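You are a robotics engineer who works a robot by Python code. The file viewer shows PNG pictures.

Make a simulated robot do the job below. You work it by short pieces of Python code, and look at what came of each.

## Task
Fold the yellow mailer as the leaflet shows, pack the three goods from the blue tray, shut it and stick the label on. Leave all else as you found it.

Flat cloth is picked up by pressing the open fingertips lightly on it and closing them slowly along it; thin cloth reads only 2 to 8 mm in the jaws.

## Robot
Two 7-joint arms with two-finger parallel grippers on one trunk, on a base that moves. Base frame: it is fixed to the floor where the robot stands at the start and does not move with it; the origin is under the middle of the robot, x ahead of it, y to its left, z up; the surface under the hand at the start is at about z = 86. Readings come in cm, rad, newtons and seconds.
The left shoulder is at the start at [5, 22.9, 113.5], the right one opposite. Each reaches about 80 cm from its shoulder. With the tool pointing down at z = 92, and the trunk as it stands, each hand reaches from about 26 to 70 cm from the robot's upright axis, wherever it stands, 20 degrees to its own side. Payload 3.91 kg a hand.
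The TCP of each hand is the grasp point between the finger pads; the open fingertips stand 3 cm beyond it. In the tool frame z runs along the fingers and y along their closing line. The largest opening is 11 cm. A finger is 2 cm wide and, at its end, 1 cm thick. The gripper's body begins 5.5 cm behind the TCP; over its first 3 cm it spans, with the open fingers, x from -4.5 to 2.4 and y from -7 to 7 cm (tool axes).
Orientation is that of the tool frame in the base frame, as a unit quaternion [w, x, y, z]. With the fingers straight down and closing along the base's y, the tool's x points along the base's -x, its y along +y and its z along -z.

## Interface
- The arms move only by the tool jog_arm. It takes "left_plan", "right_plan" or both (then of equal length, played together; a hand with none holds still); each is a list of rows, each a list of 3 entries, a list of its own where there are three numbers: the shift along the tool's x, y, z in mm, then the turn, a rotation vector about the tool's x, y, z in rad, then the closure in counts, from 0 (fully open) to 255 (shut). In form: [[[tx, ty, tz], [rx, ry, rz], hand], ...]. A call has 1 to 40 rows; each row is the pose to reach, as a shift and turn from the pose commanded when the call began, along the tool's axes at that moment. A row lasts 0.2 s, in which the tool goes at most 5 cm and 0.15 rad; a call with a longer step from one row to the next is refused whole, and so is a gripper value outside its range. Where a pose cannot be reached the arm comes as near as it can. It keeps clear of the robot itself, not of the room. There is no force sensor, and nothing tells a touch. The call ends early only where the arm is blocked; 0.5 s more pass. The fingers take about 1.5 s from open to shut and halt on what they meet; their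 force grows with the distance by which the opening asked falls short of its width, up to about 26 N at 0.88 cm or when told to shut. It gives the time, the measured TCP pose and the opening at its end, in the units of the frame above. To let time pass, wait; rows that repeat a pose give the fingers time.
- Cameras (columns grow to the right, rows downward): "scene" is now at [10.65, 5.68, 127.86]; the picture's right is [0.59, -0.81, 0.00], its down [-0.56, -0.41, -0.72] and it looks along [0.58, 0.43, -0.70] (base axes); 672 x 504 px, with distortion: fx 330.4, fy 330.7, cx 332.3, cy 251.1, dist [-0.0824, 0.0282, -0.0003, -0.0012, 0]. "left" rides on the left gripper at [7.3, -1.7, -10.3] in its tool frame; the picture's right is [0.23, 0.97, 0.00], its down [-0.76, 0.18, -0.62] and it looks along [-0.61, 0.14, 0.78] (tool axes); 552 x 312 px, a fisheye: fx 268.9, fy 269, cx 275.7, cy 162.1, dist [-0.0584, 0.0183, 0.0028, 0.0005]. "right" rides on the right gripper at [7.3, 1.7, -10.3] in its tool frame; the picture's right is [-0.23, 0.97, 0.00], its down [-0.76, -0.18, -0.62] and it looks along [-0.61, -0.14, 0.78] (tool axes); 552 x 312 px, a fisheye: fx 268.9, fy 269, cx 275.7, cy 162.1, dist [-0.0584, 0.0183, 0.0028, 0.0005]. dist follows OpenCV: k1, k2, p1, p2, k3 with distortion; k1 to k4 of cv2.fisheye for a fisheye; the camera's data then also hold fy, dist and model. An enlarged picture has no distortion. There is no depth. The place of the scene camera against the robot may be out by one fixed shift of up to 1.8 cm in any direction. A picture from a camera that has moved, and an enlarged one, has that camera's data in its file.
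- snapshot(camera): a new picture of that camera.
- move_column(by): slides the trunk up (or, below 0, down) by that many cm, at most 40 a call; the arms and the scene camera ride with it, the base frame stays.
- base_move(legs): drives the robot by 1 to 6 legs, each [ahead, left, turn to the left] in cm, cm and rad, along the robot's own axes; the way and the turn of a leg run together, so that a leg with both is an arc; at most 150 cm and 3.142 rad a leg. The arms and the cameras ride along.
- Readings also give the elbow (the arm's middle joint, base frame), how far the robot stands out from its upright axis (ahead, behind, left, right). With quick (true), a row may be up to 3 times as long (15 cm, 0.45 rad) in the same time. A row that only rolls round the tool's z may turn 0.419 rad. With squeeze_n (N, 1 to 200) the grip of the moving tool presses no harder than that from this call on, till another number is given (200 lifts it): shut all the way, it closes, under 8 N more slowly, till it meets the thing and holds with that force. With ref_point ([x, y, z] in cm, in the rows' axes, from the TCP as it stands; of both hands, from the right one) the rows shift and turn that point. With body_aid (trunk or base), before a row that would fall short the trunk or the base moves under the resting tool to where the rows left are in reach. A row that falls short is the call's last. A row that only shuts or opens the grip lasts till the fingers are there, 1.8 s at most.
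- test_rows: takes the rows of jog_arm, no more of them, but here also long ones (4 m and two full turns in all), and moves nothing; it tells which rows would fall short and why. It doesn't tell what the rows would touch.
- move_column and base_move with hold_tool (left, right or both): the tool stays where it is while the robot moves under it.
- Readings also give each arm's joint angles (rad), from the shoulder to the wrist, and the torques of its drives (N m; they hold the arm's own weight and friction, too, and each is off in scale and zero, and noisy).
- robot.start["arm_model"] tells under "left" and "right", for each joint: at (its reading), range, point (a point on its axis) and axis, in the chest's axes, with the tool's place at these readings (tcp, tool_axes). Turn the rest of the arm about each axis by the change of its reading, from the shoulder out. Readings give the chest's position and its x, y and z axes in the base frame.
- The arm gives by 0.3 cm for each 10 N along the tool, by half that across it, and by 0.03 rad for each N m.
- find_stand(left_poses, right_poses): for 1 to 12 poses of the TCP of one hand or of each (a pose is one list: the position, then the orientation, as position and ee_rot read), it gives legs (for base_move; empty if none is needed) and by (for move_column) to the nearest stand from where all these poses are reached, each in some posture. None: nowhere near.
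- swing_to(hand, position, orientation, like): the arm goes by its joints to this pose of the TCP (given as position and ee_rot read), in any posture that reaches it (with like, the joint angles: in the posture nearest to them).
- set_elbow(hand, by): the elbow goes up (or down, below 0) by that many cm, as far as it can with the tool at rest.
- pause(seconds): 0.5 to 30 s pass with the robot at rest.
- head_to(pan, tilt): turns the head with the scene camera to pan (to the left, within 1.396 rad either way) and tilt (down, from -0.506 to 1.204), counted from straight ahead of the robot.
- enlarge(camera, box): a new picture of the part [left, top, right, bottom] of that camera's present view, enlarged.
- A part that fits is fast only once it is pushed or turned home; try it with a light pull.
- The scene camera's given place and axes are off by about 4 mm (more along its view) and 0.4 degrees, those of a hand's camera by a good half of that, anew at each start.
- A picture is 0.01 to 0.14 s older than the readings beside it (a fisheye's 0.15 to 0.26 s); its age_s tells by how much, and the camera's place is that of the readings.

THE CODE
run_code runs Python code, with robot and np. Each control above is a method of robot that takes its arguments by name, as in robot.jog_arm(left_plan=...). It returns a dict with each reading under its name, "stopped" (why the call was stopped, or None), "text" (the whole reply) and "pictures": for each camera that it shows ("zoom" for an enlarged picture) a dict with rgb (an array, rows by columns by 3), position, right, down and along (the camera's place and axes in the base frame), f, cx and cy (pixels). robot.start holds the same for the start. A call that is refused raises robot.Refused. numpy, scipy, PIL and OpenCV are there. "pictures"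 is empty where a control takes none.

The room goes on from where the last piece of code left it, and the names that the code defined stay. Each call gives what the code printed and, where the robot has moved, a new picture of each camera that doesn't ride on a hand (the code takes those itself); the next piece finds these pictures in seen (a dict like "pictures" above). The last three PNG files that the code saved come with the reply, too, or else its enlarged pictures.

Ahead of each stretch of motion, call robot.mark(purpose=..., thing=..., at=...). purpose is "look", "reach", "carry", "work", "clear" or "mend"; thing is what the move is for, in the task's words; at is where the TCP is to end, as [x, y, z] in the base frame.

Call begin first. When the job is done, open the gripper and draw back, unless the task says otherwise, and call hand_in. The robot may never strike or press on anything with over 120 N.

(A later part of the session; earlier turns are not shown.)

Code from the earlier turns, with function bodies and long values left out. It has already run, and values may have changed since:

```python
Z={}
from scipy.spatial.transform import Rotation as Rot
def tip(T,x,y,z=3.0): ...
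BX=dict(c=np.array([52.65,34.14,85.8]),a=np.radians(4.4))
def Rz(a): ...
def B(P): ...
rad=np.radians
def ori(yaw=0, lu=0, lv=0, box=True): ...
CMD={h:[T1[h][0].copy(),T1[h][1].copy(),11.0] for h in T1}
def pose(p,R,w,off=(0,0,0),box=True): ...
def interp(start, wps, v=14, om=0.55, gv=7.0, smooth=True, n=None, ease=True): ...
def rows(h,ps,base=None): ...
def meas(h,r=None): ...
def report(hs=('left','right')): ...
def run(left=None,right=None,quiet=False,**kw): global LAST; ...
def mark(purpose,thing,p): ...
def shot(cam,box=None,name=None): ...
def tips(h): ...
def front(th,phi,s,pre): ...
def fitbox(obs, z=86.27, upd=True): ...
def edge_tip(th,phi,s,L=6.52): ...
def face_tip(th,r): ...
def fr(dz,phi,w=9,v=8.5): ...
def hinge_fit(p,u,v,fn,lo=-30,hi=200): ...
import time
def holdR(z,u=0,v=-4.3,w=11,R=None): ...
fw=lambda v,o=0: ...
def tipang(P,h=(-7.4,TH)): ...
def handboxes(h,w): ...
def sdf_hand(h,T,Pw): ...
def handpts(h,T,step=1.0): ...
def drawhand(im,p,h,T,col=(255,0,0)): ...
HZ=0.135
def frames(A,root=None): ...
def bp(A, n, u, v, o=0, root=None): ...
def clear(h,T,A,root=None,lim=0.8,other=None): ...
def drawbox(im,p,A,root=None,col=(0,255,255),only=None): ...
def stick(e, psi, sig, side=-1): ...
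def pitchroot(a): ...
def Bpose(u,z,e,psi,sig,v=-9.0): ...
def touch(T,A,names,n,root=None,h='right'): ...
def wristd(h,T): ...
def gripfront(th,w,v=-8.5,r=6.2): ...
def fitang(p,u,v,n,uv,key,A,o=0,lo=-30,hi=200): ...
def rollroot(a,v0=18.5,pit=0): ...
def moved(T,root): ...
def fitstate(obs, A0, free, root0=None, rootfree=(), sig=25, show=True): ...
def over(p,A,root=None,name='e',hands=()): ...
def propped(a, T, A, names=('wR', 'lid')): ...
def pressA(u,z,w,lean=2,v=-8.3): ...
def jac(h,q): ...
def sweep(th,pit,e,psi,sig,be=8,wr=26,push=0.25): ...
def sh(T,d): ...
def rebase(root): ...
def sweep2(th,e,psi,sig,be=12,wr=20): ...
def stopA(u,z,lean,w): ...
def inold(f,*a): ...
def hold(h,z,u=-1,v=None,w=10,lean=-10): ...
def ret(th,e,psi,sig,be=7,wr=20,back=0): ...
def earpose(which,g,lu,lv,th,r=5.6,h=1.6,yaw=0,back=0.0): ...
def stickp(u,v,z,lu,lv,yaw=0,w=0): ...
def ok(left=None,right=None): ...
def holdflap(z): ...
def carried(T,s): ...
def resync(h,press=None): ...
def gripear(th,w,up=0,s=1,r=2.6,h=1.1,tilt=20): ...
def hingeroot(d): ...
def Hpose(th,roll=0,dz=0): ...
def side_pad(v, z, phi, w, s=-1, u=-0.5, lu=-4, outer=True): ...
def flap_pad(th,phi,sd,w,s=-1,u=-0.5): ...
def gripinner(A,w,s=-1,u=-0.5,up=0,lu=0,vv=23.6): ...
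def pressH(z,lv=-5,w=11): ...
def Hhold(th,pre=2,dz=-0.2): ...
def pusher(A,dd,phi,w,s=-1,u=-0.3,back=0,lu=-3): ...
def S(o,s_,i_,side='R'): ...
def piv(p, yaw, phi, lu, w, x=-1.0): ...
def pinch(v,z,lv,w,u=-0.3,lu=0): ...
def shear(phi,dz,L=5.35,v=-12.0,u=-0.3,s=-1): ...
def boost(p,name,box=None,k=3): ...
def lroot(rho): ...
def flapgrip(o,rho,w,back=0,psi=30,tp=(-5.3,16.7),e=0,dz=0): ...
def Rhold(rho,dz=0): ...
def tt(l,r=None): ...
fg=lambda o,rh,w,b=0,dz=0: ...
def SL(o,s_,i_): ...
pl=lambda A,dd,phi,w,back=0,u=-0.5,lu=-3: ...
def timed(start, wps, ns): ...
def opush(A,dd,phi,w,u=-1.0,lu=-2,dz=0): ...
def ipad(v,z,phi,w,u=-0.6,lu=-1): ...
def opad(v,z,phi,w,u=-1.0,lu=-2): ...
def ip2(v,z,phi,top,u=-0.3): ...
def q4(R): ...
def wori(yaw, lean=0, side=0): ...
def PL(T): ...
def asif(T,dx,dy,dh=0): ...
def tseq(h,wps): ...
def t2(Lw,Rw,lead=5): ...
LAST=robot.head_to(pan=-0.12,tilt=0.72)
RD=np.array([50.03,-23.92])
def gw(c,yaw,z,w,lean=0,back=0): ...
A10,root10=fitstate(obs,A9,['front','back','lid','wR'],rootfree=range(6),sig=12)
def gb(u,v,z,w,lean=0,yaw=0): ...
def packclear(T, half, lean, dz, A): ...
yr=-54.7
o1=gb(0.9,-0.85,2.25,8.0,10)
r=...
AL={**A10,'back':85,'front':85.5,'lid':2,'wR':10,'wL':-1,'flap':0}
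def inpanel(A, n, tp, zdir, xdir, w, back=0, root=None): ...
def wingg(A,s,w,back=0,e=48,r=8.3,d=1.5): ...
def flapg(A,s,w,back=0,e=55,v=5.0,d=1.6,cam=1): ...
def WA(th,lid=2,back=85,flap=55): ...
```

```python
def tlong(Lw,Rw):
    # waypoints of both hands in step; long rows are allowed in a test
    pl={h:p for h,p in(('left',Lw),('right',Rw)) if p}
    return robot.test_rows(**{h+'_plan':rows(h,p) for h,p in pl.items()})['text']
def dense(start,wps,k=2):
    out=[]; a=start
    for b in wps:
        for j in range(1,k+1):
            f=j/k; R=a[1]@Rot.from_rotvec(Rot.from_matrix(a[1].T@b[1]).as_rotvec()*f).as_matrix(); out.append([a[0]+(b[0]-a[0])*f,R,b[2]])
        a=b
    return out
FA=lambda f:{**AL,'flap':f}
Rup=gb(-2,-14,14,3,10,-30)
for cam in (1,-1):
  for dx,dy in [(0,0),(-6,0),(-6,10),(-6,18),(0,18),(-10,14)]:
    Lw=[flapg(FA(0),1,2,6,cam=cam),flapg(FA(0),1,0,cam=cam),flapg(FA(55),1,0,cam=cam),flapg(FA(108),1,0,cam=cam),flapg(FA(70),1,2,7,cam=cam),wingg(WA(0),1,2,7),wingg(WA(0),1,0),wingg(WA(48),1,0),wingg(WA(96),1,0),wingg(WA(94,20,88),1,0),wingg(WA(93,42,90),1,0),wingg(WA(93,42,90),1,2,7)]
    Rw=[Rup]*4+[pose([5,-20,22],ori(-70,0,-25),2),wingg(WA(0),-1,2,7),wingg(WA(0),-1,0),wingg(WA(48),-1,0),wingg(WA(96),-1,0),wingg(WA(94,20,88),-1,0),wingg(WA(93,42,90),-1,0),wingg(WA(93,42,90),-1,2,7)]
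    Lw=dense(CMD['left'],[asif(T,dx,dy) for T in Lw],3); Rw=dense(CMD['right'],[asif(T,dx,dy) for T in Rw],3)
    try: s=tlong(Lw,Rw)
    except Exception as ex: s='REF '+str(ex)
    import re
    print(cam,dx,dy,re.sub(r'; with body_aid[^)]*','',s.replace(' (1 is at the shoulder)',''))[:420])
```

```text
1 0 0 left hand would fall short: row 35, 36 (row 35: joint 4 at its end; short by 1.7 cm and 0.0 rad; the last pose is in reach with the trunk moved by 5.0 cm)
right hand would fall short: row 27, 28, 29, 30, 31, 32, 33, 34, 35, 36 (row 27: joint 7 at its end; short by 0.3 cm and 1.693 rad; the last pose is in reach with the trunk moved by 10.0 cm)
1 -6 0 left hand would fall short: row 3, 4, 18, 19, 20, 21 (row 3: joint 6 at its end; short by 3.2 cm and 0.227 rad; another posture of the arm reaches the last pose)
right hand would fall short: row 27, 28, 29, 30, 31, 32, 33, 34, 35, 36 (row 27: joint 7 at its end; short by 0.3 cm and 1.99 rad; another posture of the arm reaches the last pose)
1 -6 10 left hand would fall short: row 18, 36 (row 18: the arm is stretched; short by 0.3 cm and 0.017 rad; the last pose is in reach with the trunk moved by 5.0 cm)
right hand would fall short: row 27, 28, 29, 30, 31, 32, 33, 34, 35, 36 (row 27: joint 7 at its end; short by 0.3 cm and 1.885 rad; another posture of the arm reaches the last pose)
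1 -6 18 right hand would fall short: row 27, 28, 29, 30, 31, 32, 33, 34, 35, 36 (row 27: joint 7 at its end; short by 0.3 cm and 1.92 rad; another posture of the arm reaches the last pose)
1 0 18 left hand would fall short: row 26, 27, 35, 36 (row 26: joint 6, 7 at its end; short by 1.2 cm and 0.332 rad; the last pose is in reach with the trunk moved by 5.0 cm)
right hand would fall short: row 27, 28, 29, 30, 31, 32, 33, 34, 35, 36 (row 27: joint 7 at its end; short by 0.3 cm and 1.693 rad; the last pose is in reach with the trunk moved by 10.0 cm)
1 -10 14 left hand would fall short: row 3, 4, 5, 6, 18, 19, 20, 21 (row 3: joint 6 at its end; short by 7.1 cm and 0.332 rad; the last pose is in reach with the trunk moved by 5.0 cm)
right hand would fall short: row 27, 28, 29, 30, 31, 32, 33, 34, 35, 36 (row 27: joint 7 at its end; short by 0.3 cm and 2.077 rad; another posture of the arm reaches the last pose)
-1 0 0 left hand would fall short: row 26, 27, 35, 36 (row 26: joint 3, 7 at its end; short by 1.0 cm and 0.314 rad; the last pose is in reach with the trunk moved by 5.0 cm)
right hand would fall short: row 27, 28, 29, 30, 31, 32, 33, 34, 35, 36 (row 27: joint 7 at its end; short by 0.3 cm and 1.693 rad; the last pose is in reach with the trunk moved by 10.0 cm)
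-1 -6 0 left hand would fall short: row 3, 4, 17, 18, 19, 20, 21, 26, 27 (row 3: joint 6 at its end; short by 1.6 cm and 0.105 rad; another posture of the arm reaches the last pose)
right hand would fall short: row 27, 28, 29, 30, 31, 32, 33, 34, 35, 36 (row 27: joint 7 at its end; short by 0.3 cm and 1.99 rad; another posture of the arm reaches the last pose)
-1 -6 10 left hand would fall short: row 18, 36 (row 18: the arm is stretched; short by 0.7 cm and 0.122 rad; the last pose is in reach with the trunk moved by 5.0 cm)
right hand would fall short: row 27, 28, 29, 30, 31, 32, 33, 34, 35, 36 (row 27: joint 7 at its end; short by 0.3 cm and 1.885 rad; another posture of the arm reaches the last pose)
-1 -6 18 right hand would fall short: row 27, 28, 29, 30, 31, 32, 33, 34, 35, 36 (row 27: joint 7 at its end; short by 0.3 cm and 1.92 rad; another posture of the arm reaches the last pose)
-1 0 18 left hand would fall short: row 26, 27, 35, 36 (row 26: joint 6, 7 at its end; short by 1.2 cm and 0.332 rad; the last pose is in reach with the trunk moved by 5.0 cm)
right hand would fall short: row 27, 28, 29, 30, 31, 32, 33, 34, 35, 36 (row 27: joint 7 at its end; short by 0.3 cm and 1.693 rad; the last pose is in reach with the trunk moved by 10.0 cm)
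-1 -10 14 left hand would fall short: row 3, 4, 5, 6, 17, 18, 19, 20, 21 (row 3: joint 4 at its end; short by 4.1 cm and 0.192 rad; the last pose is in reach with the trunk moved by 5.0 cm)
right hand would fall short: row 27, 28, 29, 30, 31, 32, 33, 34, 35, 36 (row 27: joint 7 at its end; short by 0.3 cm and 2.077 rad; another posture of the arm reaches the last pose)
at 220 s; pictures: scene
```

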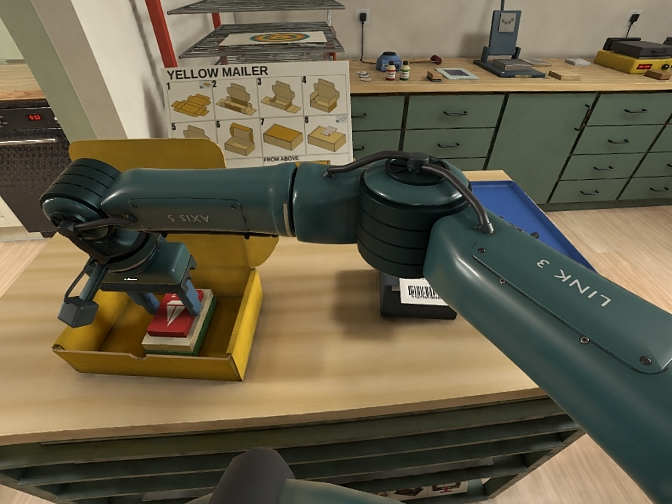

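```python
from scipy.optimize import least_squares
AM={h:{k:np.array(v) for k,v in robot.start['arm_model'][h].items()} for h in('left','right')}
print(AM['right']['range'].round(2).tolist(),[k for k in LAST if 'chest' in k])
def fk(h,q):
    m=AM[h]; R=np.eye(3); t=np.zeros(3); pts=[]
    for i in range(7):
        pts.append(R@m['point'][i]+t); Ri=Rot.from_rotvec(m['axis'][i]*(q[i]-m['at'][i])).as_matrix(); t=R@(m['point'][i]-Ri@m['point'][i])+t; R=R@Ri
    return R@m['tcp']+t,R@m['tool_axes'].T,pts
def chest(dx=0,dy=0,dh=0,dz=0): return np.array(LAST['chest position'])+[dx,dy,dz],Rz(LAST['robot x, y, heading'][2]+dh)
def ik(h,T,q0,C,wt=0.3):
    m=AM[h]; P=C[1].T@(T[0]-C[0]); R=C[1].T@T[1]; lo,hi=m['range'].T; mid=(lo+hi)/2
    def f(q):
        p,r,_=fk(h,q); return np.concatenate([p-P,20*Rot.from_matrix(r@R.T).as_rotvec(),wt*(q-q0),0.05*((q-mid)/(hi-lo)*2)**5])
    s=least_squares(f,np.clip(q0,lo+1e-3,hi-1e-3),bounds=(lo,hi),max_nfev=40); return s.x,np.linalg.norm(s.fun[:6])
p_,r_,_=fk('right',LAST['right_joint angles']); C=chest(); print(C[0]+C[1]@p_,meas('right')[0])
Rw=[pose([5,-20,22],ori(-70,0,-25),2),wingg(WA(0),-1,2,7),wingg(WA(0),-1,0),wingg(WA(48),-1,0),wingg(WA(96),-1,0),wingg(WA(94,20,88),-1,0),wingg(WA(93,42,90),-1,0),wingg(WA(93,42,90),-1,2,7)]
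C=chest(-6,18); q=np.array([1.6,0.6,-1.5,1.8,-1.5,1.6,-1.2])
for T in dense(Rw[0],Rw,3):
    q,e=ik('right',T,q,C); print(q.round(2),round(e,2),(C[0]+C[1]@fk('right',q)[2][3]).round(0))
```

```text
[[-1.15, 2.97], [-0.4, 2.57], [-2.57, 2.57], [0.03, 2.51], [-2.86, 2.86], [-2.01, 2.01], [-3.0, 3.0]] ['chest position', 'chest axes']
[52.349 32.868 93.189] [52.5  32.89 93.34]
[ 1.66  0.82 -1.32  1.49 -1.25  1.56 -1.05] 0.0 [ 30. -11. 116.]
[ 1.66  0.82 -1.32  1.49 -1.25  1.56 -1.05] 0.0 [ 30. -11. 116.]
[ 1.66  0.82 -1.32  1.49 -1.25  1.56 -1.05] 0.0 [ 30. -11. 116.]
[ 1.63  0.8  -1.3   1.4  -1.18  1.52 -0.99] 0.0 [ 30. -11. 115.]
[ 1.6   0.79 -1.28  1.33 -1.12  1.49 -0.94] 0.0 [ 31. -11. 115.]
[ 1.57  0.78 -1.26  1.27 -1.06  1.44 -0.88] 0.0 [ 31. -10. 114.]
[ 1.54  0.76 -1.27  1.29 -1.07  1.39 -0.87] 0.0 [ 31. -10. 113.]
[ 1.51  0.74 -1.29  1.31 -1.09  1.35 -0.86] 0.0 [ 32. -10. 113.]
[ 1.49  0.72 -1.3   1.32 -1.11  1.3  -0.85] 0.0 [ 32.  -9. 112.]
[ 1.51  0.81 -1.35  1.55 -1.28  1.11 -0.45] 0.01 [ 30. -11. 112.]
[ 1.54  0.85 -1.39  1.73 -1.54  1.02  0.02] 0.01 [ 29. -12. 113.]
[ 1.57  0.84 -1.42  1.87 -1.82  1.08  0.51] 0.01 [ 30. -12. 114.]
[ 1.59  0.75 -1.44  1.91 -2.03  1.24  0.92] 0.0 [ 31. -10. 114.]
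[ 1.62  0.63 -1.48  1.9  -2.14  1.45  1.26] 0.0 [ 34.  -7. 115.]
[ 1.64  0.5  -1.5   1.83 -2.17  1.65  1.53] 0.0 [ 36.  -3. 115.]
[ 1.63  0.51 -1.55  1.95 -2.31  1.66  1.63] 0.0 [ 35.  -3. 115.]
[ 1.62  0.52 -1.61  2.05 -2.45  1.69  1.72] 0.0 [ 35.  -4. 115.]
[ 1.61  0.52 -1.69  2.14 -2.61  1.73  1.81] 0.0 [ 35.  -4. 114.]
[ 1.59  0.49 -1.8   2.19 -2.8   1.8   1.91] 0.0 [ 36.  -3. 113.]
[ 1.73  0.38 -2.08  2.21 -2.86  1.85  2.17] 0.01 [ 37.   0. 117.]
[ 1.83  0.2  -2.31  2.2  -2.86  1.94  2.43] 0.01 [ 37.   5. 120.]
[ 1.85  0.14 -2.32  2.26 -2.8   2.01  2.5 ] 0.0 [ 37.   7. 120.]
[ 1.96 -0.02 -2.39  2.31 -2.6   2.01  2.71] 0.01 [ 37.  12. 124.]
[ 2.04 -0.15 -2.4   2.35 -2.44  2.01  2.87] 0.0 [ 35.  16. 126.]
at 220 s; pictures: none, as the robot has not moved
```

```python
def asif(T,dx,dy,dh=0,dz=0):
    c=np.array([*LAST['robot x, y, heading'][:2],0]); R=Rz(-dh); return [c+R@(T[0]-c-[dx,dy,dz]),R@T[1],T[2]]
def short(s): return re.sub(r'row (\d+)(, \d+)*, (\d+) ',r'rows \1-\3 ',re.sub(r'; (with body_aid|the last pose|another posture|no posture)[^)]*','',s.replace(' (1 is at the shoulder)','').replace(' hand would fall short','').replace('\n',' | ')))[:260]
def wseq(s,e,r=8.3): 
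    return [wingg(A,s,0,b,e,r) for A,b in [(WA(0),6),(WA(0),0),(WA(24),0),(WA(48),0),(WA(72),0),(WA(96),0),(WA(94,20,88),0),(WA(93,42,90),0),(WA(93,42,90),5)]]
for e in (48,58):
  for dx,dy,dh,dz in [(-6,18,0,0),(-6,18,0,6),(-6,24,-0.14,0),(-6,24,-0.14,6),(-9,24,-0.14,0),(-9,24,-0.14,6),(-6,24,-0.14,-6),(-6,20,0,12)]:
    Lw=[pose([5,24,22],ori(50,0,20),2)]+wseq(1,e); Rw=[pose([5,-24,22],ori(-50,0,-20),2)]+wseq(-1,e)
    s=tlong(dense(CMD['left'],[asif(T,dx,dy,dh,dz) for T in Lw],4),dense(CMD['right'],[asif(T,dx,dy,dh,dz) for T in Rw],4))
    print(e,dx,dy,dh,dz,short(s))
```

```text
48 -6 18 0 0 right: rows 27-40 (row 27: joint 7 at its end; short by 0.3 cm and 1.972 rad)
48 -6 18 0 6 right: rows 27-40 (row 27: joint 7 at its end; short by 0.1 cm and 1.868 rad)
48 -6 24 -0.14 0 every row is in reach
48 -6 24 -0.14 6 right: rows 36-38 (row 36: joint 3, 5 at its end; short by 0.7 cm and 0.052 rad)
48 -9 24 -0.14 0 every row is in reach
48 -9 24 -0.14 6 right: rows 36-39 (row 36: joint 3, 5 at its end; short by 0.7 cm and 0.07 rad)
48 -6 24 -0.14 -6 left: rows 22-26 (row 22: joint 3, 7 at its end; short by 0.6 cm and 0.14 rad)
48 -6 20 0 12 right: rows 27-40 (row 27: joint 7 at its end; short by 0.3 cm and 1.78 rad)
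58 -6 18 0 0 left: rows 24-40 (row 24: joint 6, 7 at its end; short by 0.5 cm and 0.105 rad) | right: rows 27-40 (row 27: joint 7 at its end; short by 0.2 cm and 2.059 rad)
58 -6 18 0 6 right: rows 27-40 (row 27: joint 7 at its end; short by 0.2 cm and 1.99 rad)
58 -6 24 -0.14 0 left: rows 22-26 (row 22: joint 3, 7 at its end; short by 0.6 cm and 0.14 rad)
58 -6 24 -0.14 6 every row is in reach
58 -9 24 -0.14 0 left: rows 24-40 (row 24: joint 6, 7 at its end; short by 0.3 cm and 0.052 rad)
58 -9 24 -0.14 6 every row is in reach
58 -6 24 -0.14 -6 left: rows 22-26 (row 22: joint 3, 7 at its end; short by 0.4 cm and 0.105 rad)
58 -6 20 0 12 left: row 27 (row 27: the arm would meet the robot's body; short by 0.2 cm and 0.052 rad) | right: rows 27-40 (row 27: joint 7 at its end; short by 0.1 cm and 1.937 rad)
at 220 s; pictures: scene
```

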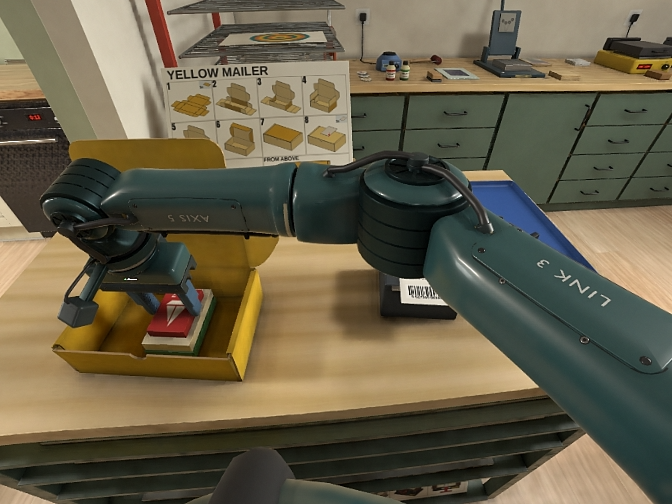

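```python
o1=gb(0.9,-0.85,4.45,6.6,10)
rw=[gb(0.4,-2.5,9,6.0,10,-4),pose([-0.5,-13,14.5],ori(-35,-8,-12),4,off=(0,0,3)),pose([3.5,-20.5,19.5],ori(-68,-3,-30),2.8,off=(0,0,3)),wingg(AL,-1,2.6,9)]
r=timed(CMD['right'],[o1],[2])+interp(o1,rw,v=18,om=0.65)
lw=[pose([0,17.5,24],ori(40,-3,18),2.0,off=(0,0,3)),pose([6,12,28.8],ori(75,0,30),2.4,off=(0,0,3)),flapg(AL,1,2.6,7)]
l=interp(CMD['left'],lw,v=18,om=0.65,n=len(r))
print(len(l),len(r))
for a_,b_ in zip(l,r):
    c=clear('left',a_,AL,None,1.5,other=b_),clear('right',b_,AL,None,1.5)
    if c[0] or c[1]: print(B(tip(a_,0,0)).round(1),B(tip(b_,0,0)).round(1),c)
print(tt(l,r))
```

```text
20 20
every row is in reach
at 220 s; pictures: scene
```

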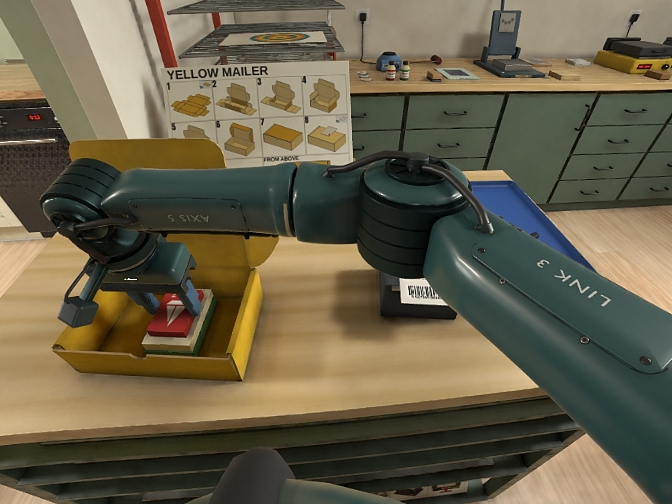

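```python
mark('reach','mailer tuck flap',l[-1]); run(l,r,squeeze_n=200); time.sleep(0.5)
shot('scene',[40,110,300,390],'s1'); shot('left',None,'l1'); shot('right',None,'r1')
```

```text
["left joints allow a turn about the tool's z of: [4.887, -1.396]", "right joints allow a turn about the tool's z of: [3.142, -2.793]"]
left box [ 9.4  10.66 30.97] err(box) [ 0.11 -0.07  0.05] rot err [-0.001  0.    -0.004] w 2.57 q [1.995, 0.658, -1.744, 0.789, 2.389, -1.869, 1.761] elbow [36.8, 55.29, 123.36] tq [15.66, -1.88, 4.18, -0.53, 0.54, 0.09, 0.05]
right box [  7.14 -19.87  23.99] err(box) [-0.13  0.21  0.05] rot err [0.003 0.003 0.003] w 2.63 q [1.438, 0.552, -1.031, 1.735, -1.496, 1.332, -0.075] elbow [40.64, -22.76, 110.48] tq [16.25, 0.69, 5.74, 1.28, 0.01, -0.95, 0.05]
t 224.6 chest [8.29, 14.78, 113.12]
at 225 s; pictures: scene, s1.png, l1.png, r1.png
```

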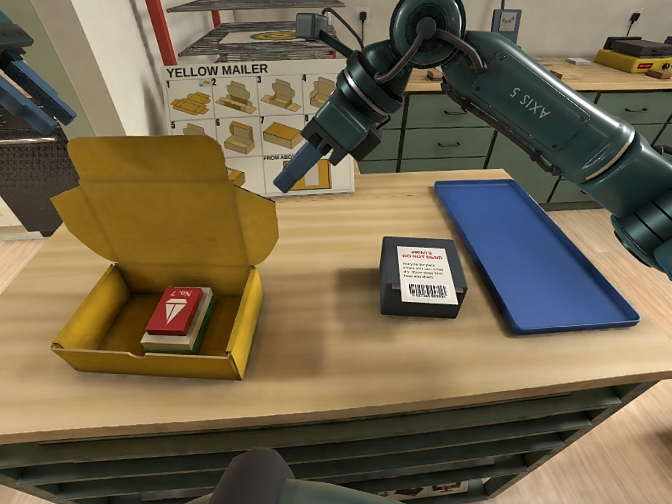

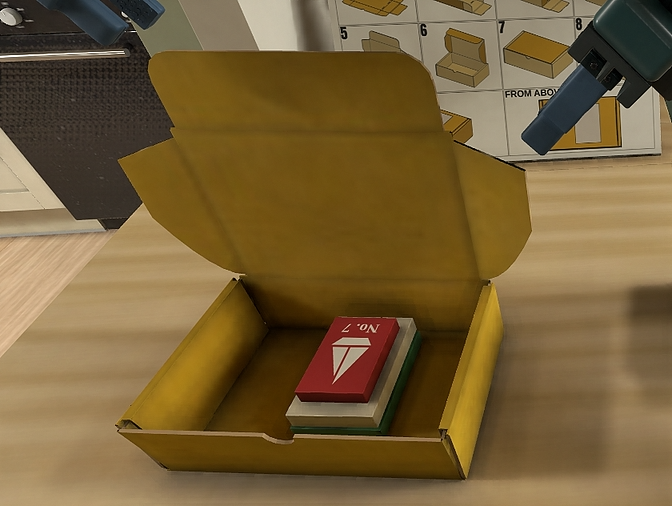

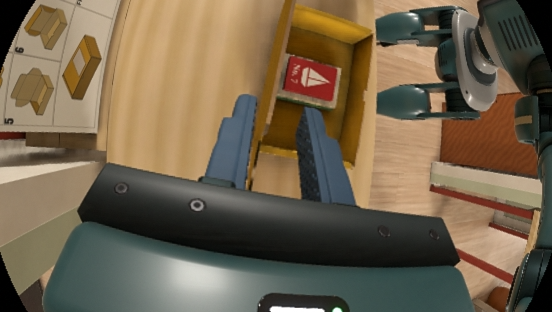

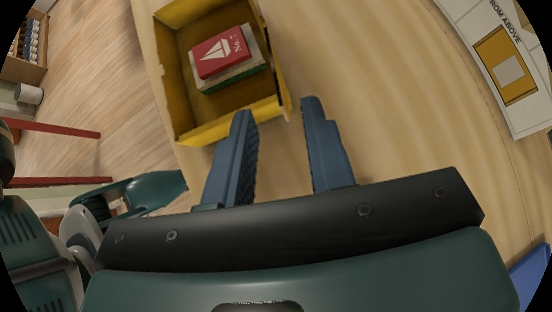

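```python
shot('left',[200,0,390,200],'l2'); shot('right',[150,0,340,160],'r2')
over(Z['l2'],AL,None,'e1'); over(Z['r2'],AL,None,'e2'); over(Z['s1'],AL,None,'e3')
```

```text
at 225 s; pictures: e1.png, e2.png, e3.png
```

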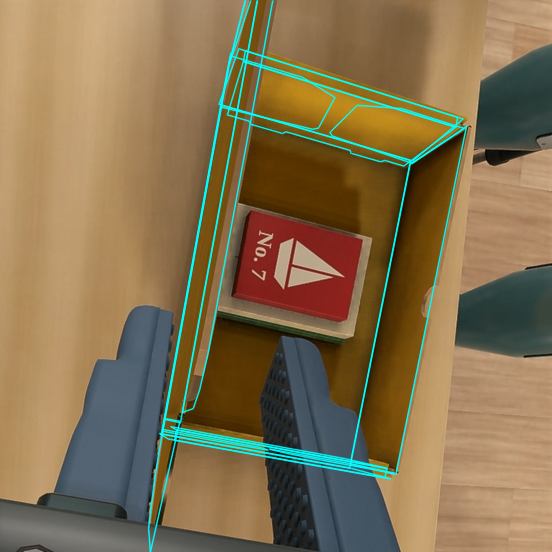

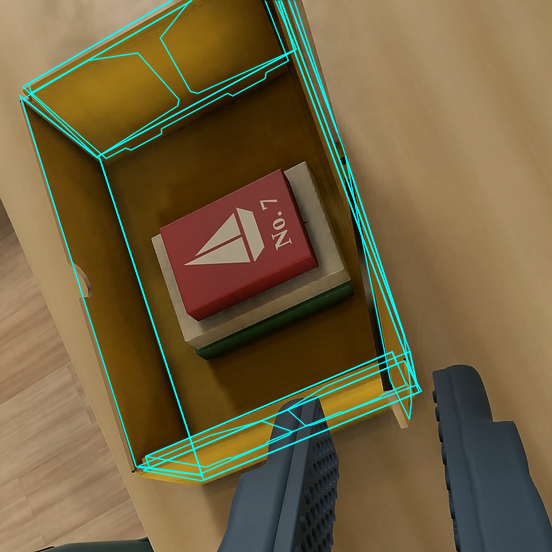

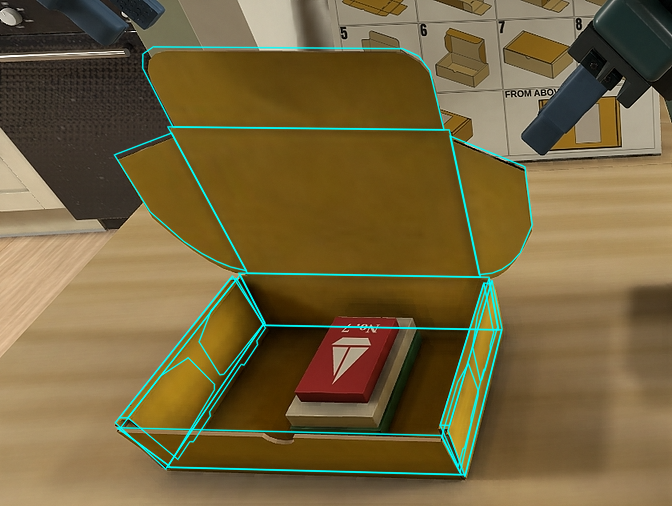

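```python
FA=lambda f:{**AL,'flap':f}
l=timed(CMD['left'],[flapg(AL,1,2.2,3.5),flapg(AL,1,1.4,0)],[3,2])+[flapg(AL,1,0.3),flapg(AL,1,0)]
ks=np.cumsum([.5]+[1]*13+[.5])/14
l2=[sh(flapg(FA(110*k),1,0),[0,0,-0.15*min(1,k*5)]) for k in ks]
print(clear('left',[*l2[-1][:2],0.27],FA(110),None,2.5,other=CMD['right']))
ok(l+l2,None); mark('reach','mailer tuck flap',l[-1]); run(l,None); assert 0.1<LAST['left_width']<0.5
mark('work','mailer tuck flap',l2[-1]); run(l2,None); time.sleep(0.5)
shot('scene',[0,90,300,400],'s1'); shot('right',None,'r1')
```

```text
['lid/f+ 0.4', 'lid/f- 0.9', 'flap/f+ 0.1', 'flap/f- -0.1']
22 every row is in reach
["left joints allow a turn about the tool's z of: [5.061, -1.222]"]
left box [ 8.96  6.7  25.07] err(box) [-0.03 -0.02 -0.12] rot err [ 0.     0.002 -0.003] w 0.26 q [1.93, 0.745, -1.768, 1.086, 2.389, -1.644, 1.848] elbow [35.75, 57.46, 121.19] tq [14.81, -2.29, 5.19, -1.14, 0.63, 0.14, 0.03]
t 226.7 chest [8.37, 14.85, 113.19]
["left joints allow a turn about the tool's z of: [3.491, -3.316]"]
left box [ 4.94  6.81 19.78] err(box) [ 0.04  0.09 -0.02] rot err [ 0.     0.004 -0.002] w 0.23 q [0.124, 0.965, -0.148, 1.979, 2.653, -0.34, -0.162] elbow [17.22, 63.07, 95.46] tq [7.94, 6.99, 4.64, 3.39, 0.24, 0.05, -0.03]
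t 230.9 chest [8.33, 14.74, 113.06]
at 231 s; pictures: scene, s1.png, r1.png
```

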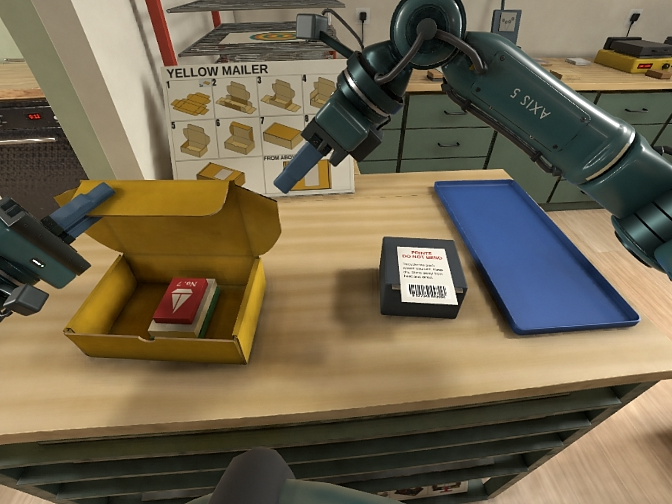

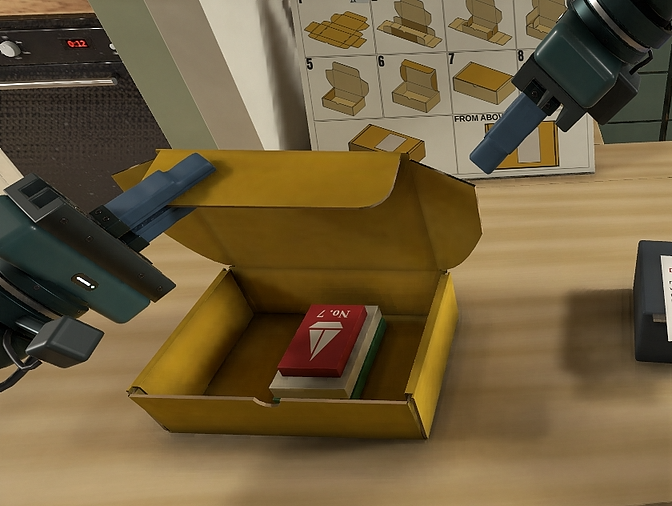

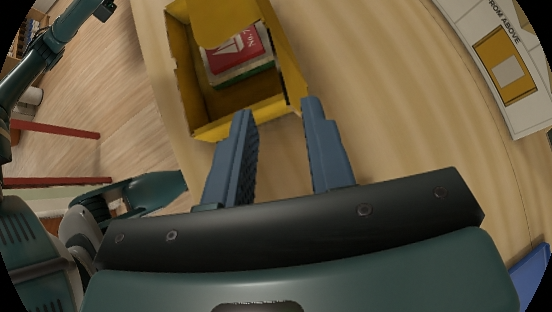

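```python
shot('right',[150,0,340,160],'r2'); shot('left',None,'l1'); shot('scene',[170,165,290,375],'s2')
```

```text
at 231 s; pictures: r2.png, l1.png, s2.png
```

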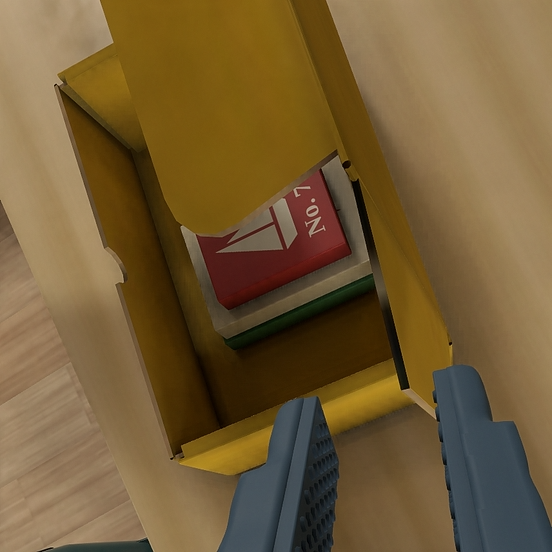

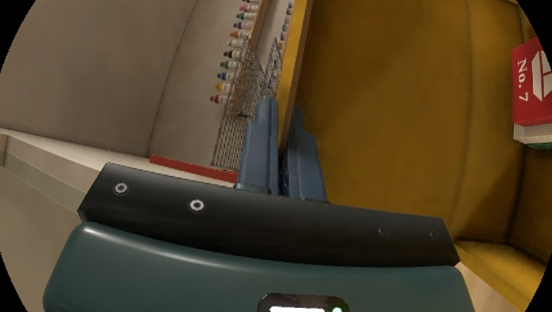

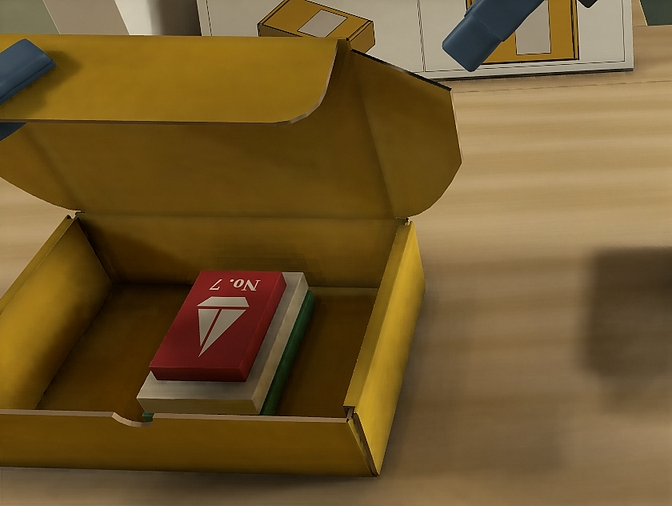

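```python
obs=[(Z['s1'],127,393,'front',-13.92,11.55,-HZ),(Z['s1'],408,403,'front',-13.92,-11.55,-HZ),(Z['s1'],424,438,'front',-7.4,-11.55,-HZ),(Z['s1'],169,432,'front',-7.4,11.55,-HZ),(Z['s1'],254,313,'base',7.32,11.05),(Z['s1'],158,150,'lid',28.5,10.35,-HZ),
(Z['s2'],336,38,'lid',28.5,-10.35,-HZ),(Z['s2'],78,213,'back',14,11.55),(Z['s2'],410,217,'back',14,-11.55),(Z['s2'],451,91,'wR',26,-16.4),(Z['s2'],461,163,'wR',20.6,-16.4),(Z['s1'],112,176,'wL',26,16.4),(Z['s2'],270,123,'flap',34.5,-8.5,0),(Z['s2'],347,421,'front',-13.92,-11.55,-HZ),
(Z['r2'],54,85,'front',-13.92,11.55,-HZ),(Z['r2'],171,460,'front',-13.92,-11.55,-HZ),(Z['r2'],341,153,'flap',28.5,-10.35,0),(Z['r2'],405,389,'wR',26,-16.4,0),(Z['r2'],355,180,'wR',28,-10.7,0)]
A11,root11=fitstate(obs,{**AL,'flap':100,'lid':10},['front','back','lid','wR','wL','flap'],rootfree=range(6),sig=15); over(Z['s1'],A11,root11,'e1',hands=('left',)); over(Z['r2'],A11,root11,'e2')
print(clear('left',[*meas('left'),0.27],A11,root11,0.6))
```

```text
{'front': 85.2, 'back': 83.3, 'lid': 14.8, 'wR': 10.3, 'wL': -2.3, 'flap': 91.7} root [ 2.22 -0.26 -0.2  -0.07  0.7  -0.11] res [3.1 0.9 1.5 2.7 1.6 4.  6.7 0.8 1.9 3.3 2.4 1.2 6.8 0.6 2.2 2.4 0.6 1.1 7. ]
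['lid/f+ 0.5', 'flap/f+ -0.1', 'flap/f- -0.6']
at 231 s; pictures: e1.png, e2.png
```

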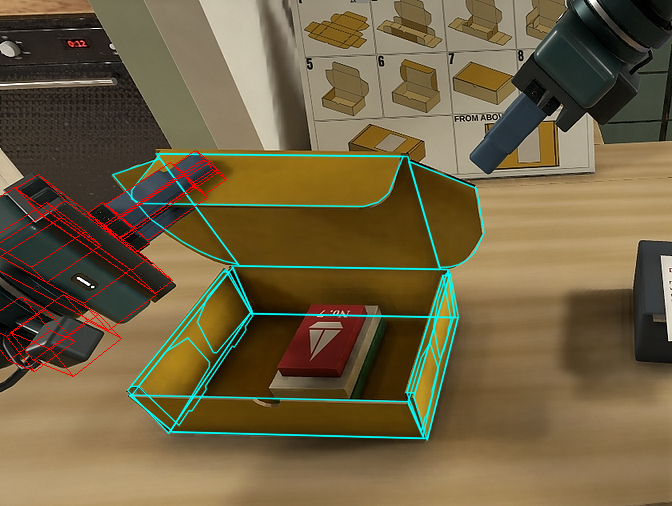

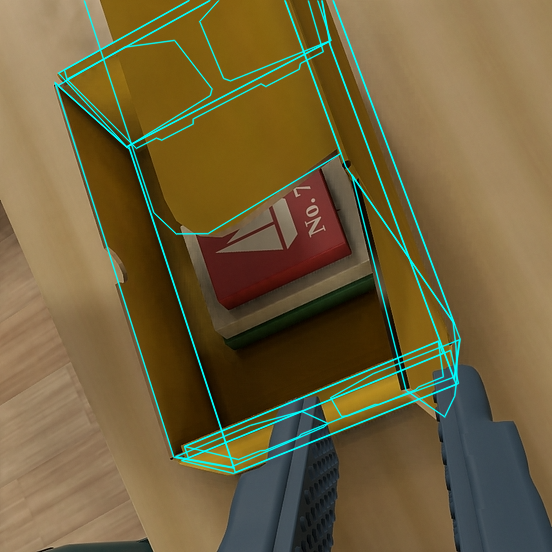

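```python
lw=[flapg(FA(102),1,1.5,0.6),flapg(FA(75),1,2.0,4.2),flapg(FA(52),1,2.4,8.0)]
rebase((Rz(rad(-0.1)),np.array([2.3,-0.15,0])))
AL={**AL,'back':84.5,'lid':7,'flap':50,'wR':10,'wL':-2}
lw+=[wingg(AL,1,2.8,10.5)]
l=timed(CMD['left'],lw,[2,3,3,5]); print(timed.ns)
for i,T in enumerate(l): print(B(tip(T,0,0)).round(1),clear('left',T,AL,None,1.5) if i>6 else '')
print(tt(l))
```

```text
BX [54.51 33.25 86.  ] -8.14
[2, 4, 3, 7]
[ 4.7  5.3 20.6] 
[ 4.4  5.5 20.8] 
[ 3.9  5.8 21.1] 
[ 3.1  6.3 21.5] 
[ 2.3  6.9 22. ] 
[ 1.7  7.6 22.7] 
[ 1.2  8.2 24.1] 
[ 0.7  8.9 25.8] []
[ 0.3  9.7 26.5] []
[ 0.2 10.7 26.3] []
[ 0.6 11.8 26.1] []
[ 1.4 13.  25.8] []
[ 2.5 14.4 25.3] []
[ 4.  15.8 24.7] []
[ 5.9 17.5 23.9] []
[ 8.  19.2 22.8] []
left hand would fall short: row 16 (row 16: joint 6 at its end (1 is at the shoulder); short by 0.9 cm and 0.035 rad; the last pose is in reach with the trunk moved by 5.
at 231 s; pictures: scene
```

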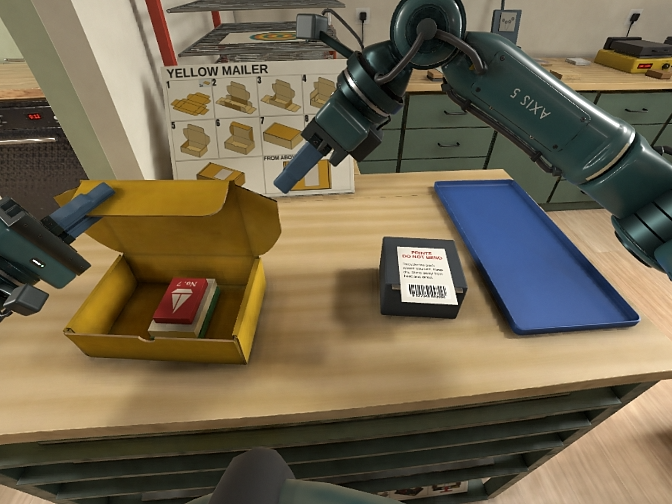

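```python
l=l[:13]; ok(l,None); mark('clear','mailer tuck flap',l[-1]); run(l,None)
mark('reach','mailer lid wings',wingg(AL,1,0))
LAST=robot.base_move(legs=[[-6.5,24.1,-0.142]],hold_tool='both'); print(LAST['stopped'],LAST['robot x, y, heading'])
resync('left'); resync('right'); report(); time.sleep(0.5)
shot('scene',[150,90,450,360],'s1'); shot('right',None,'r1'); shot('left',None,'l1')
```

```text
13 every row is in reach
["left joints allow a turn about the tool's z of: [4.712, -1.222]"]
left box [ 1.68 16.08 27.6 ] err(box) [ 0.02 -0.13  0.08] rot err [-0.001  0.001 -0.003] w 2.74 q [1.272, 0.993, -0.579, 1.365, 1.874, -1.794, 1.766] elbow [31.02, 63.26, 109.28] tq [11.84, 3.22, 4.63, 2.29, 0.47, 0.53, 0.02]
t 234.2 chest [8.51, 14.86, 113.32]
None [3.64, 39.73, -0.137]
left box [ 1.79 16.4  27.56] err(box) [0. 0. 0.] rot err [0. 0. 0.] w 2.74 q [1.319, 0.73, -0.703, 1.597, 1.641, -1.557, 2.251] elbow [37.83, 77.76, 108.9] tq [13.54, 1.53, 5.11, 1.73, 0.33, 0.67, 0.04]
right box [  4.92 -19.47  24.04] err(box) [0. 0. 0.] rot err [0. 0. 0.] w 2.63 q [1.429, 0.689, -0.925, 1.257, -1.281, 1.6, -0.759] elbow [27.32, -5.63, 110.81] tq [18.42, 0.52, 4.91, 2.08, 0.73, -0.73, 0.19]
t 239.7 chest [3.46, 39.53, 113.07]
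at 240 s; pictures: scene, s1.png, r1.png, l1.png
```

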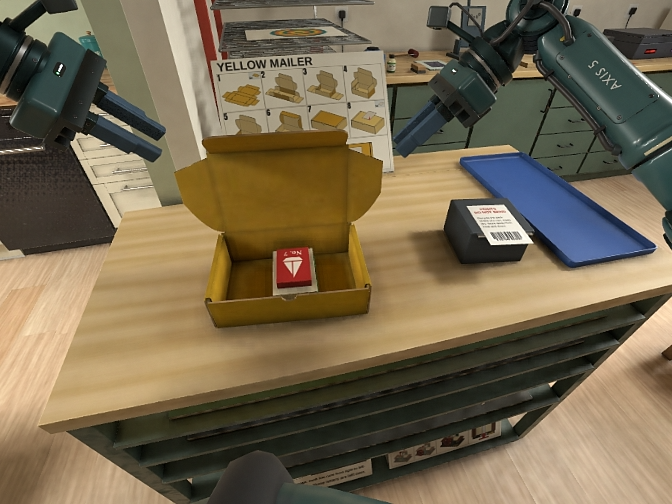

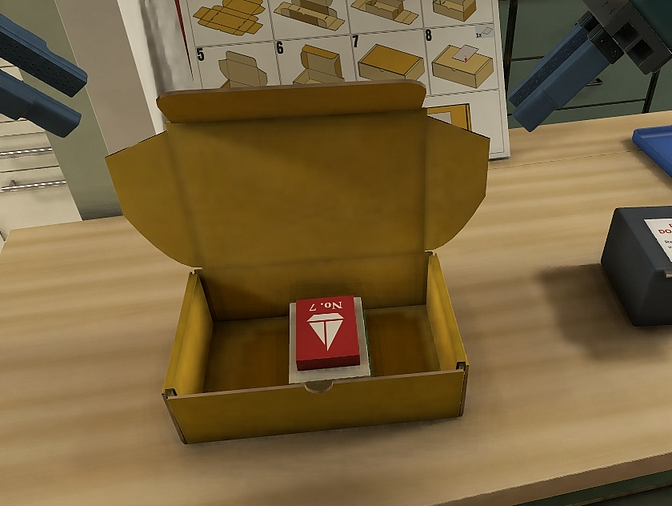

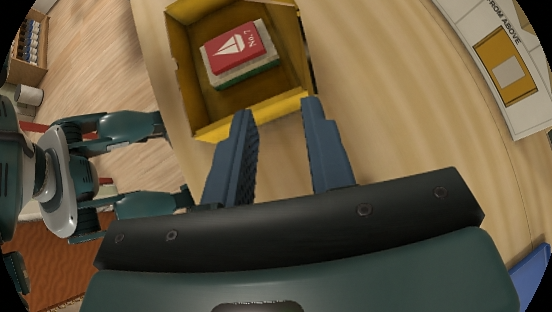

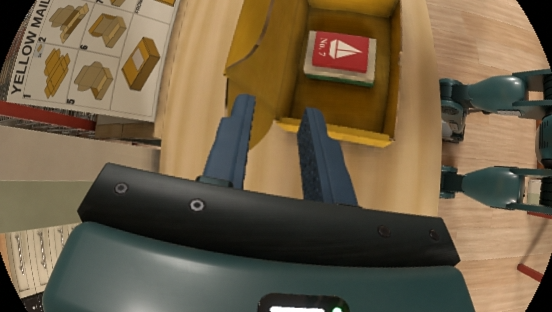

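```python
shot('left',[205,0,415,170],'l2'); shot('right',[150,0,340,160],'r2'); over(Z['s1'],AL,None,'e3')
```

```text
at 240 s; pictures: l2.png, r2.png, e3.png
```

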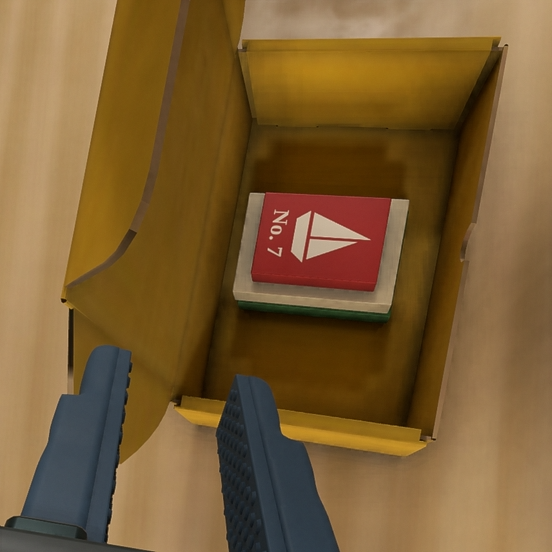

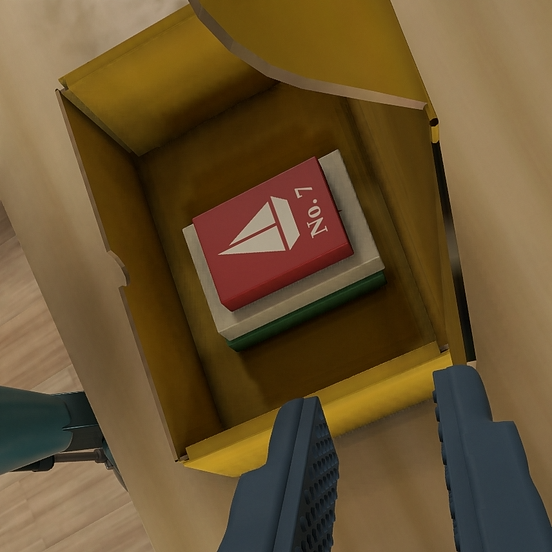

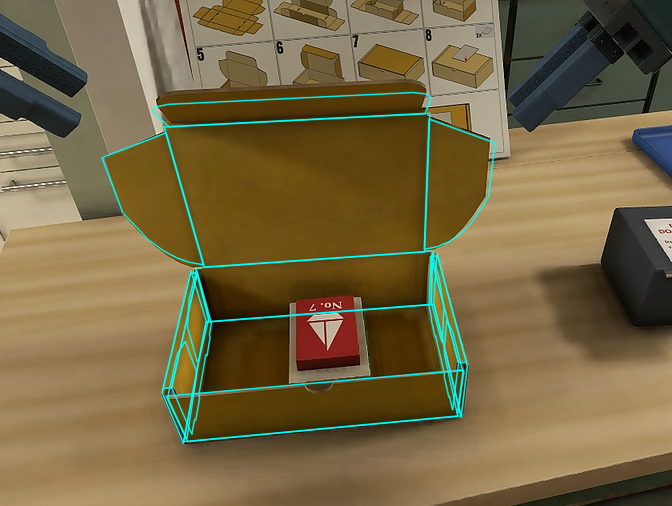

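```python
obs=[(Z['l2'],508,45,'front',-13.92,-11.55,-HZ),(Z['l2'],437,439,'front',-13.92,11.55,-HZ),(Z['l2'],173,403,'back',14,11.55,0),(Z['l2'],239,50,'back',14,-11.55,0),(Z['l2'],64,300,'lid',28.5,10.75,0),(Z['l2'],71,309,'wL',28,10.7,0),(Z['l2'],132,232,'flap',34,9.7,0),
(Z['r2'],55,91,'front',-13.92,11.55,-HZ),(Z['r2'],175,461,'front',-13.92,-11.55,-HZ),(Z['r2'],434,123,'lid',28.5,-10.75,0),(Z['r2'],436,143,'wR',28,-10.7,0),(Z['r2'],471,361,'wR',26,-16.4,0),(Z['r2'],426,106,'flap',28.5,-10.35,0),
(Z['s1'],105,157,'wL',26,16.4),(Z['s1'],489,139,'wR',26,-16.4),(Z['s1'],487,190,'wR',20.6,-16.4),(Z['s1'],164,398,'front',-13.92,11.55,-HZ),(Z['s1'],465,372,'front',-13.92,-11.55,-HZ),(Z['s1'],186,443,'front',-7.4,11.55,-HZ),(Z['s1'],459,416,'front',-7.4,-11.55,-HZ),(Z['s1'],170,92,'flap',34.5,8.7,0),(Z['s1'],410,81,'flap',34.5,-8.7,0)]
A12,root12=fitstate(obs,AL,['front','back','lid','wR','wL','flap'],rootfree=range(6),sig=15); over(Z['l2'],A12,root12,'e1'); over(Z['r2'],A12,root12,'e2')
```

```text
{'front': 84.4, 'back': 87.6, 'lid': -0.7, 'wR': 9.8, 'wL': -3.1, 'flap': 47.3} root [ 0.09  0.03 -0.21 -0.22  0.48  0.02] res [4.9 2.5 2.3 2.7 4.2 3.6 2.1 4.5 1.3 1.  8.1 3.1 5.4 0.9 2.  6.  1.6 2.2 0.9 2.5 2.  2.9]
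at 240 s; pictures: e1.png, e2.png
```

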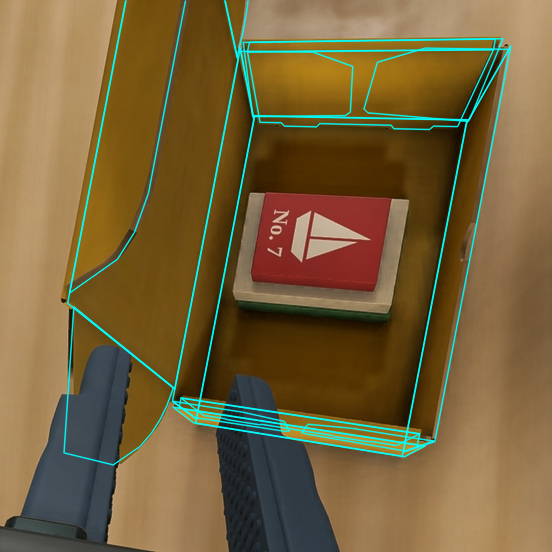

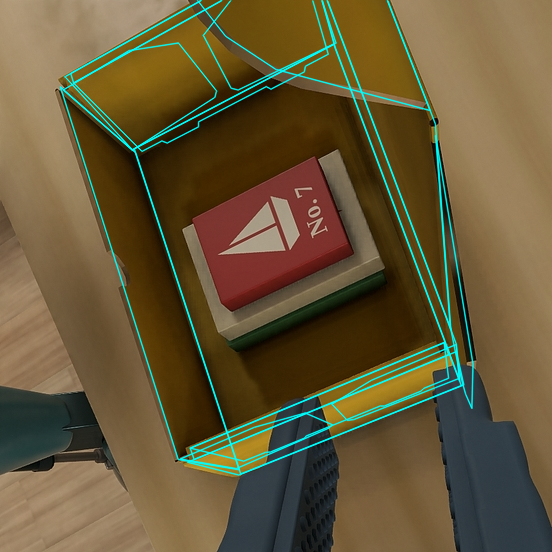

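```python
AL={**AL,'back':86.5,'lid':0,'wR':9,'wL':-3,'flap':47,'front':85}
def WA(k,lid=0,back=86.5,th=97): return {**AL,'wL':-3+(th+3)*k,'wR':9+(th-9)*k,'lid':lid,'back':back}
for lid in (0,38,42,46,49,52):
    A=WA(1,lid,89 if lid else 86.5); print(lid,clear('left',wingg(A,1,0.27),A,None,1.6,other=wingg(A,-1,0.27)))
lw=[pose([5.5,18.0,24.3],Rot.from_matrix([CMD['left'][1],wingg(AL,1,2.6)[1]]).mean([0.3,0.7]).as_matrix(),2.7,off=(0,0,3)),wingg(AL,1,2.6,8.5),wingg(AL,1,2.2,4),wingg(AL,1,1.4,0)]
rw=[wingg(AL,-1,2.6,9.5),wingg(AL,-1,2.6,8.3),wingg(AL,-1,2.2,4),wingg(AL,-1,1.4,0)]
l=timed(CMD['left'],lw,[3,2,2,2]); r=timed(CMD['right'],rw,timed.ns); print(len(l),len(r))
for a_,b_ in zip(l,r): print(B(tip(a_,0,0)).round(1),clear('left',a_,AL,None,1.0),B(tip(b_,0,0)).round(1),clear('right',b_,AL,None,1.0))
ks=np.cumsum([.5]+[1]*12+[.5])/13
As=[WA(k) for k in ks]+[WA(1,45*k,86.5+2.5*min(1,3*k)) for k in np.cumsum([.5]+[1]*6+[.5])/7]
l2=[wingg(A,1,0) for A in As]; r2=[wingg(A,-1,0) for A in As]
print(tt(l+l2,r+r2))
```

```text
0 ['lid/f+ 0.5', 'lid/f- 0.6', 'wL/f+ 0.0', 'wL/f- -0.0']
38 ['lid/f+ 0.5', 'lid/f- 0.6', 'wL/f+ -0.0', 'wL/f- -0.0']
42 ['lid/f+ 0.5', 'lid/f- 0.6', 'wL/f+ -0.0', 'wL/f- -0.0']
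46 ['lid/f+ 0.5', 'lid/f- 0.6', 'wL/f+ -0.0', 'wL/f- -0.0']
49 ['front/conn 1.2', 'lid/f+ 0.5', 'lid/f- 0.6', 'feL/conn 1.5', 'wL/f+ 0.0', 'wL/f- -0.0']
52 ['front/rail 1.5', 'front/conn 1.1', 'lid/f+ 0.5', 'lid/f- 0.6', 'feL/conn 1.5', 'wL/f+ 0.0', 'wL/f- -0.0']
9 9
[ 3.3 16.2 25.2] [] [  6.3 -18.1  22. ] []
[ 4.2 17.4 24.8] [] [  7.1 -18.4  22.1] []
[ 5.5 18.  24.3] [] [  7.6 -18.5  22.1] []
[ 7.6 18.1 23. ] [] [  7.6 -18.2  21.8] []
[ 9.1 17.9 21.2] [] [  7.6 -17.7  21.2] []
[ 9.  16.6 19.6] [] [  7.7 -16.4  19.8] []
[ 8.8 14.9 17.9] ['wL/f+ 1.0', 'wL/f- 1.0'] [  7.9 -14.8  18. ] ['wR/f+ 1.0', 'wR/f- 1.0']
[ 8.6 13.5 16.4] ['wL/f+ 0.8', 'wL/f- 0.8'] [  8.  -13.5  16.4] ['wR/f+ 0.8', 'wR/f- 0.8']
[ 8.4 12.2 15. ] ['lid/f+ 0.9', 'lid/f- 0.9', 'wL/f+ 0.6', 'wL/f- 0.6'] [  8.1 -12.2  15. ] ['lid/f+ 0.9', 'lid/f- 0.9', 'wR/f+ 0.6', 'wR/f- 0.6']
left hand would fall short: row 21, 22, 23, 24, 25, 26, 27, 28, 29, 30, 31 (row 21: the arm would meet the robot's body; short by 0.2 cm and 0.052 rad; another posture of
at 240 s; pictures: scene
```

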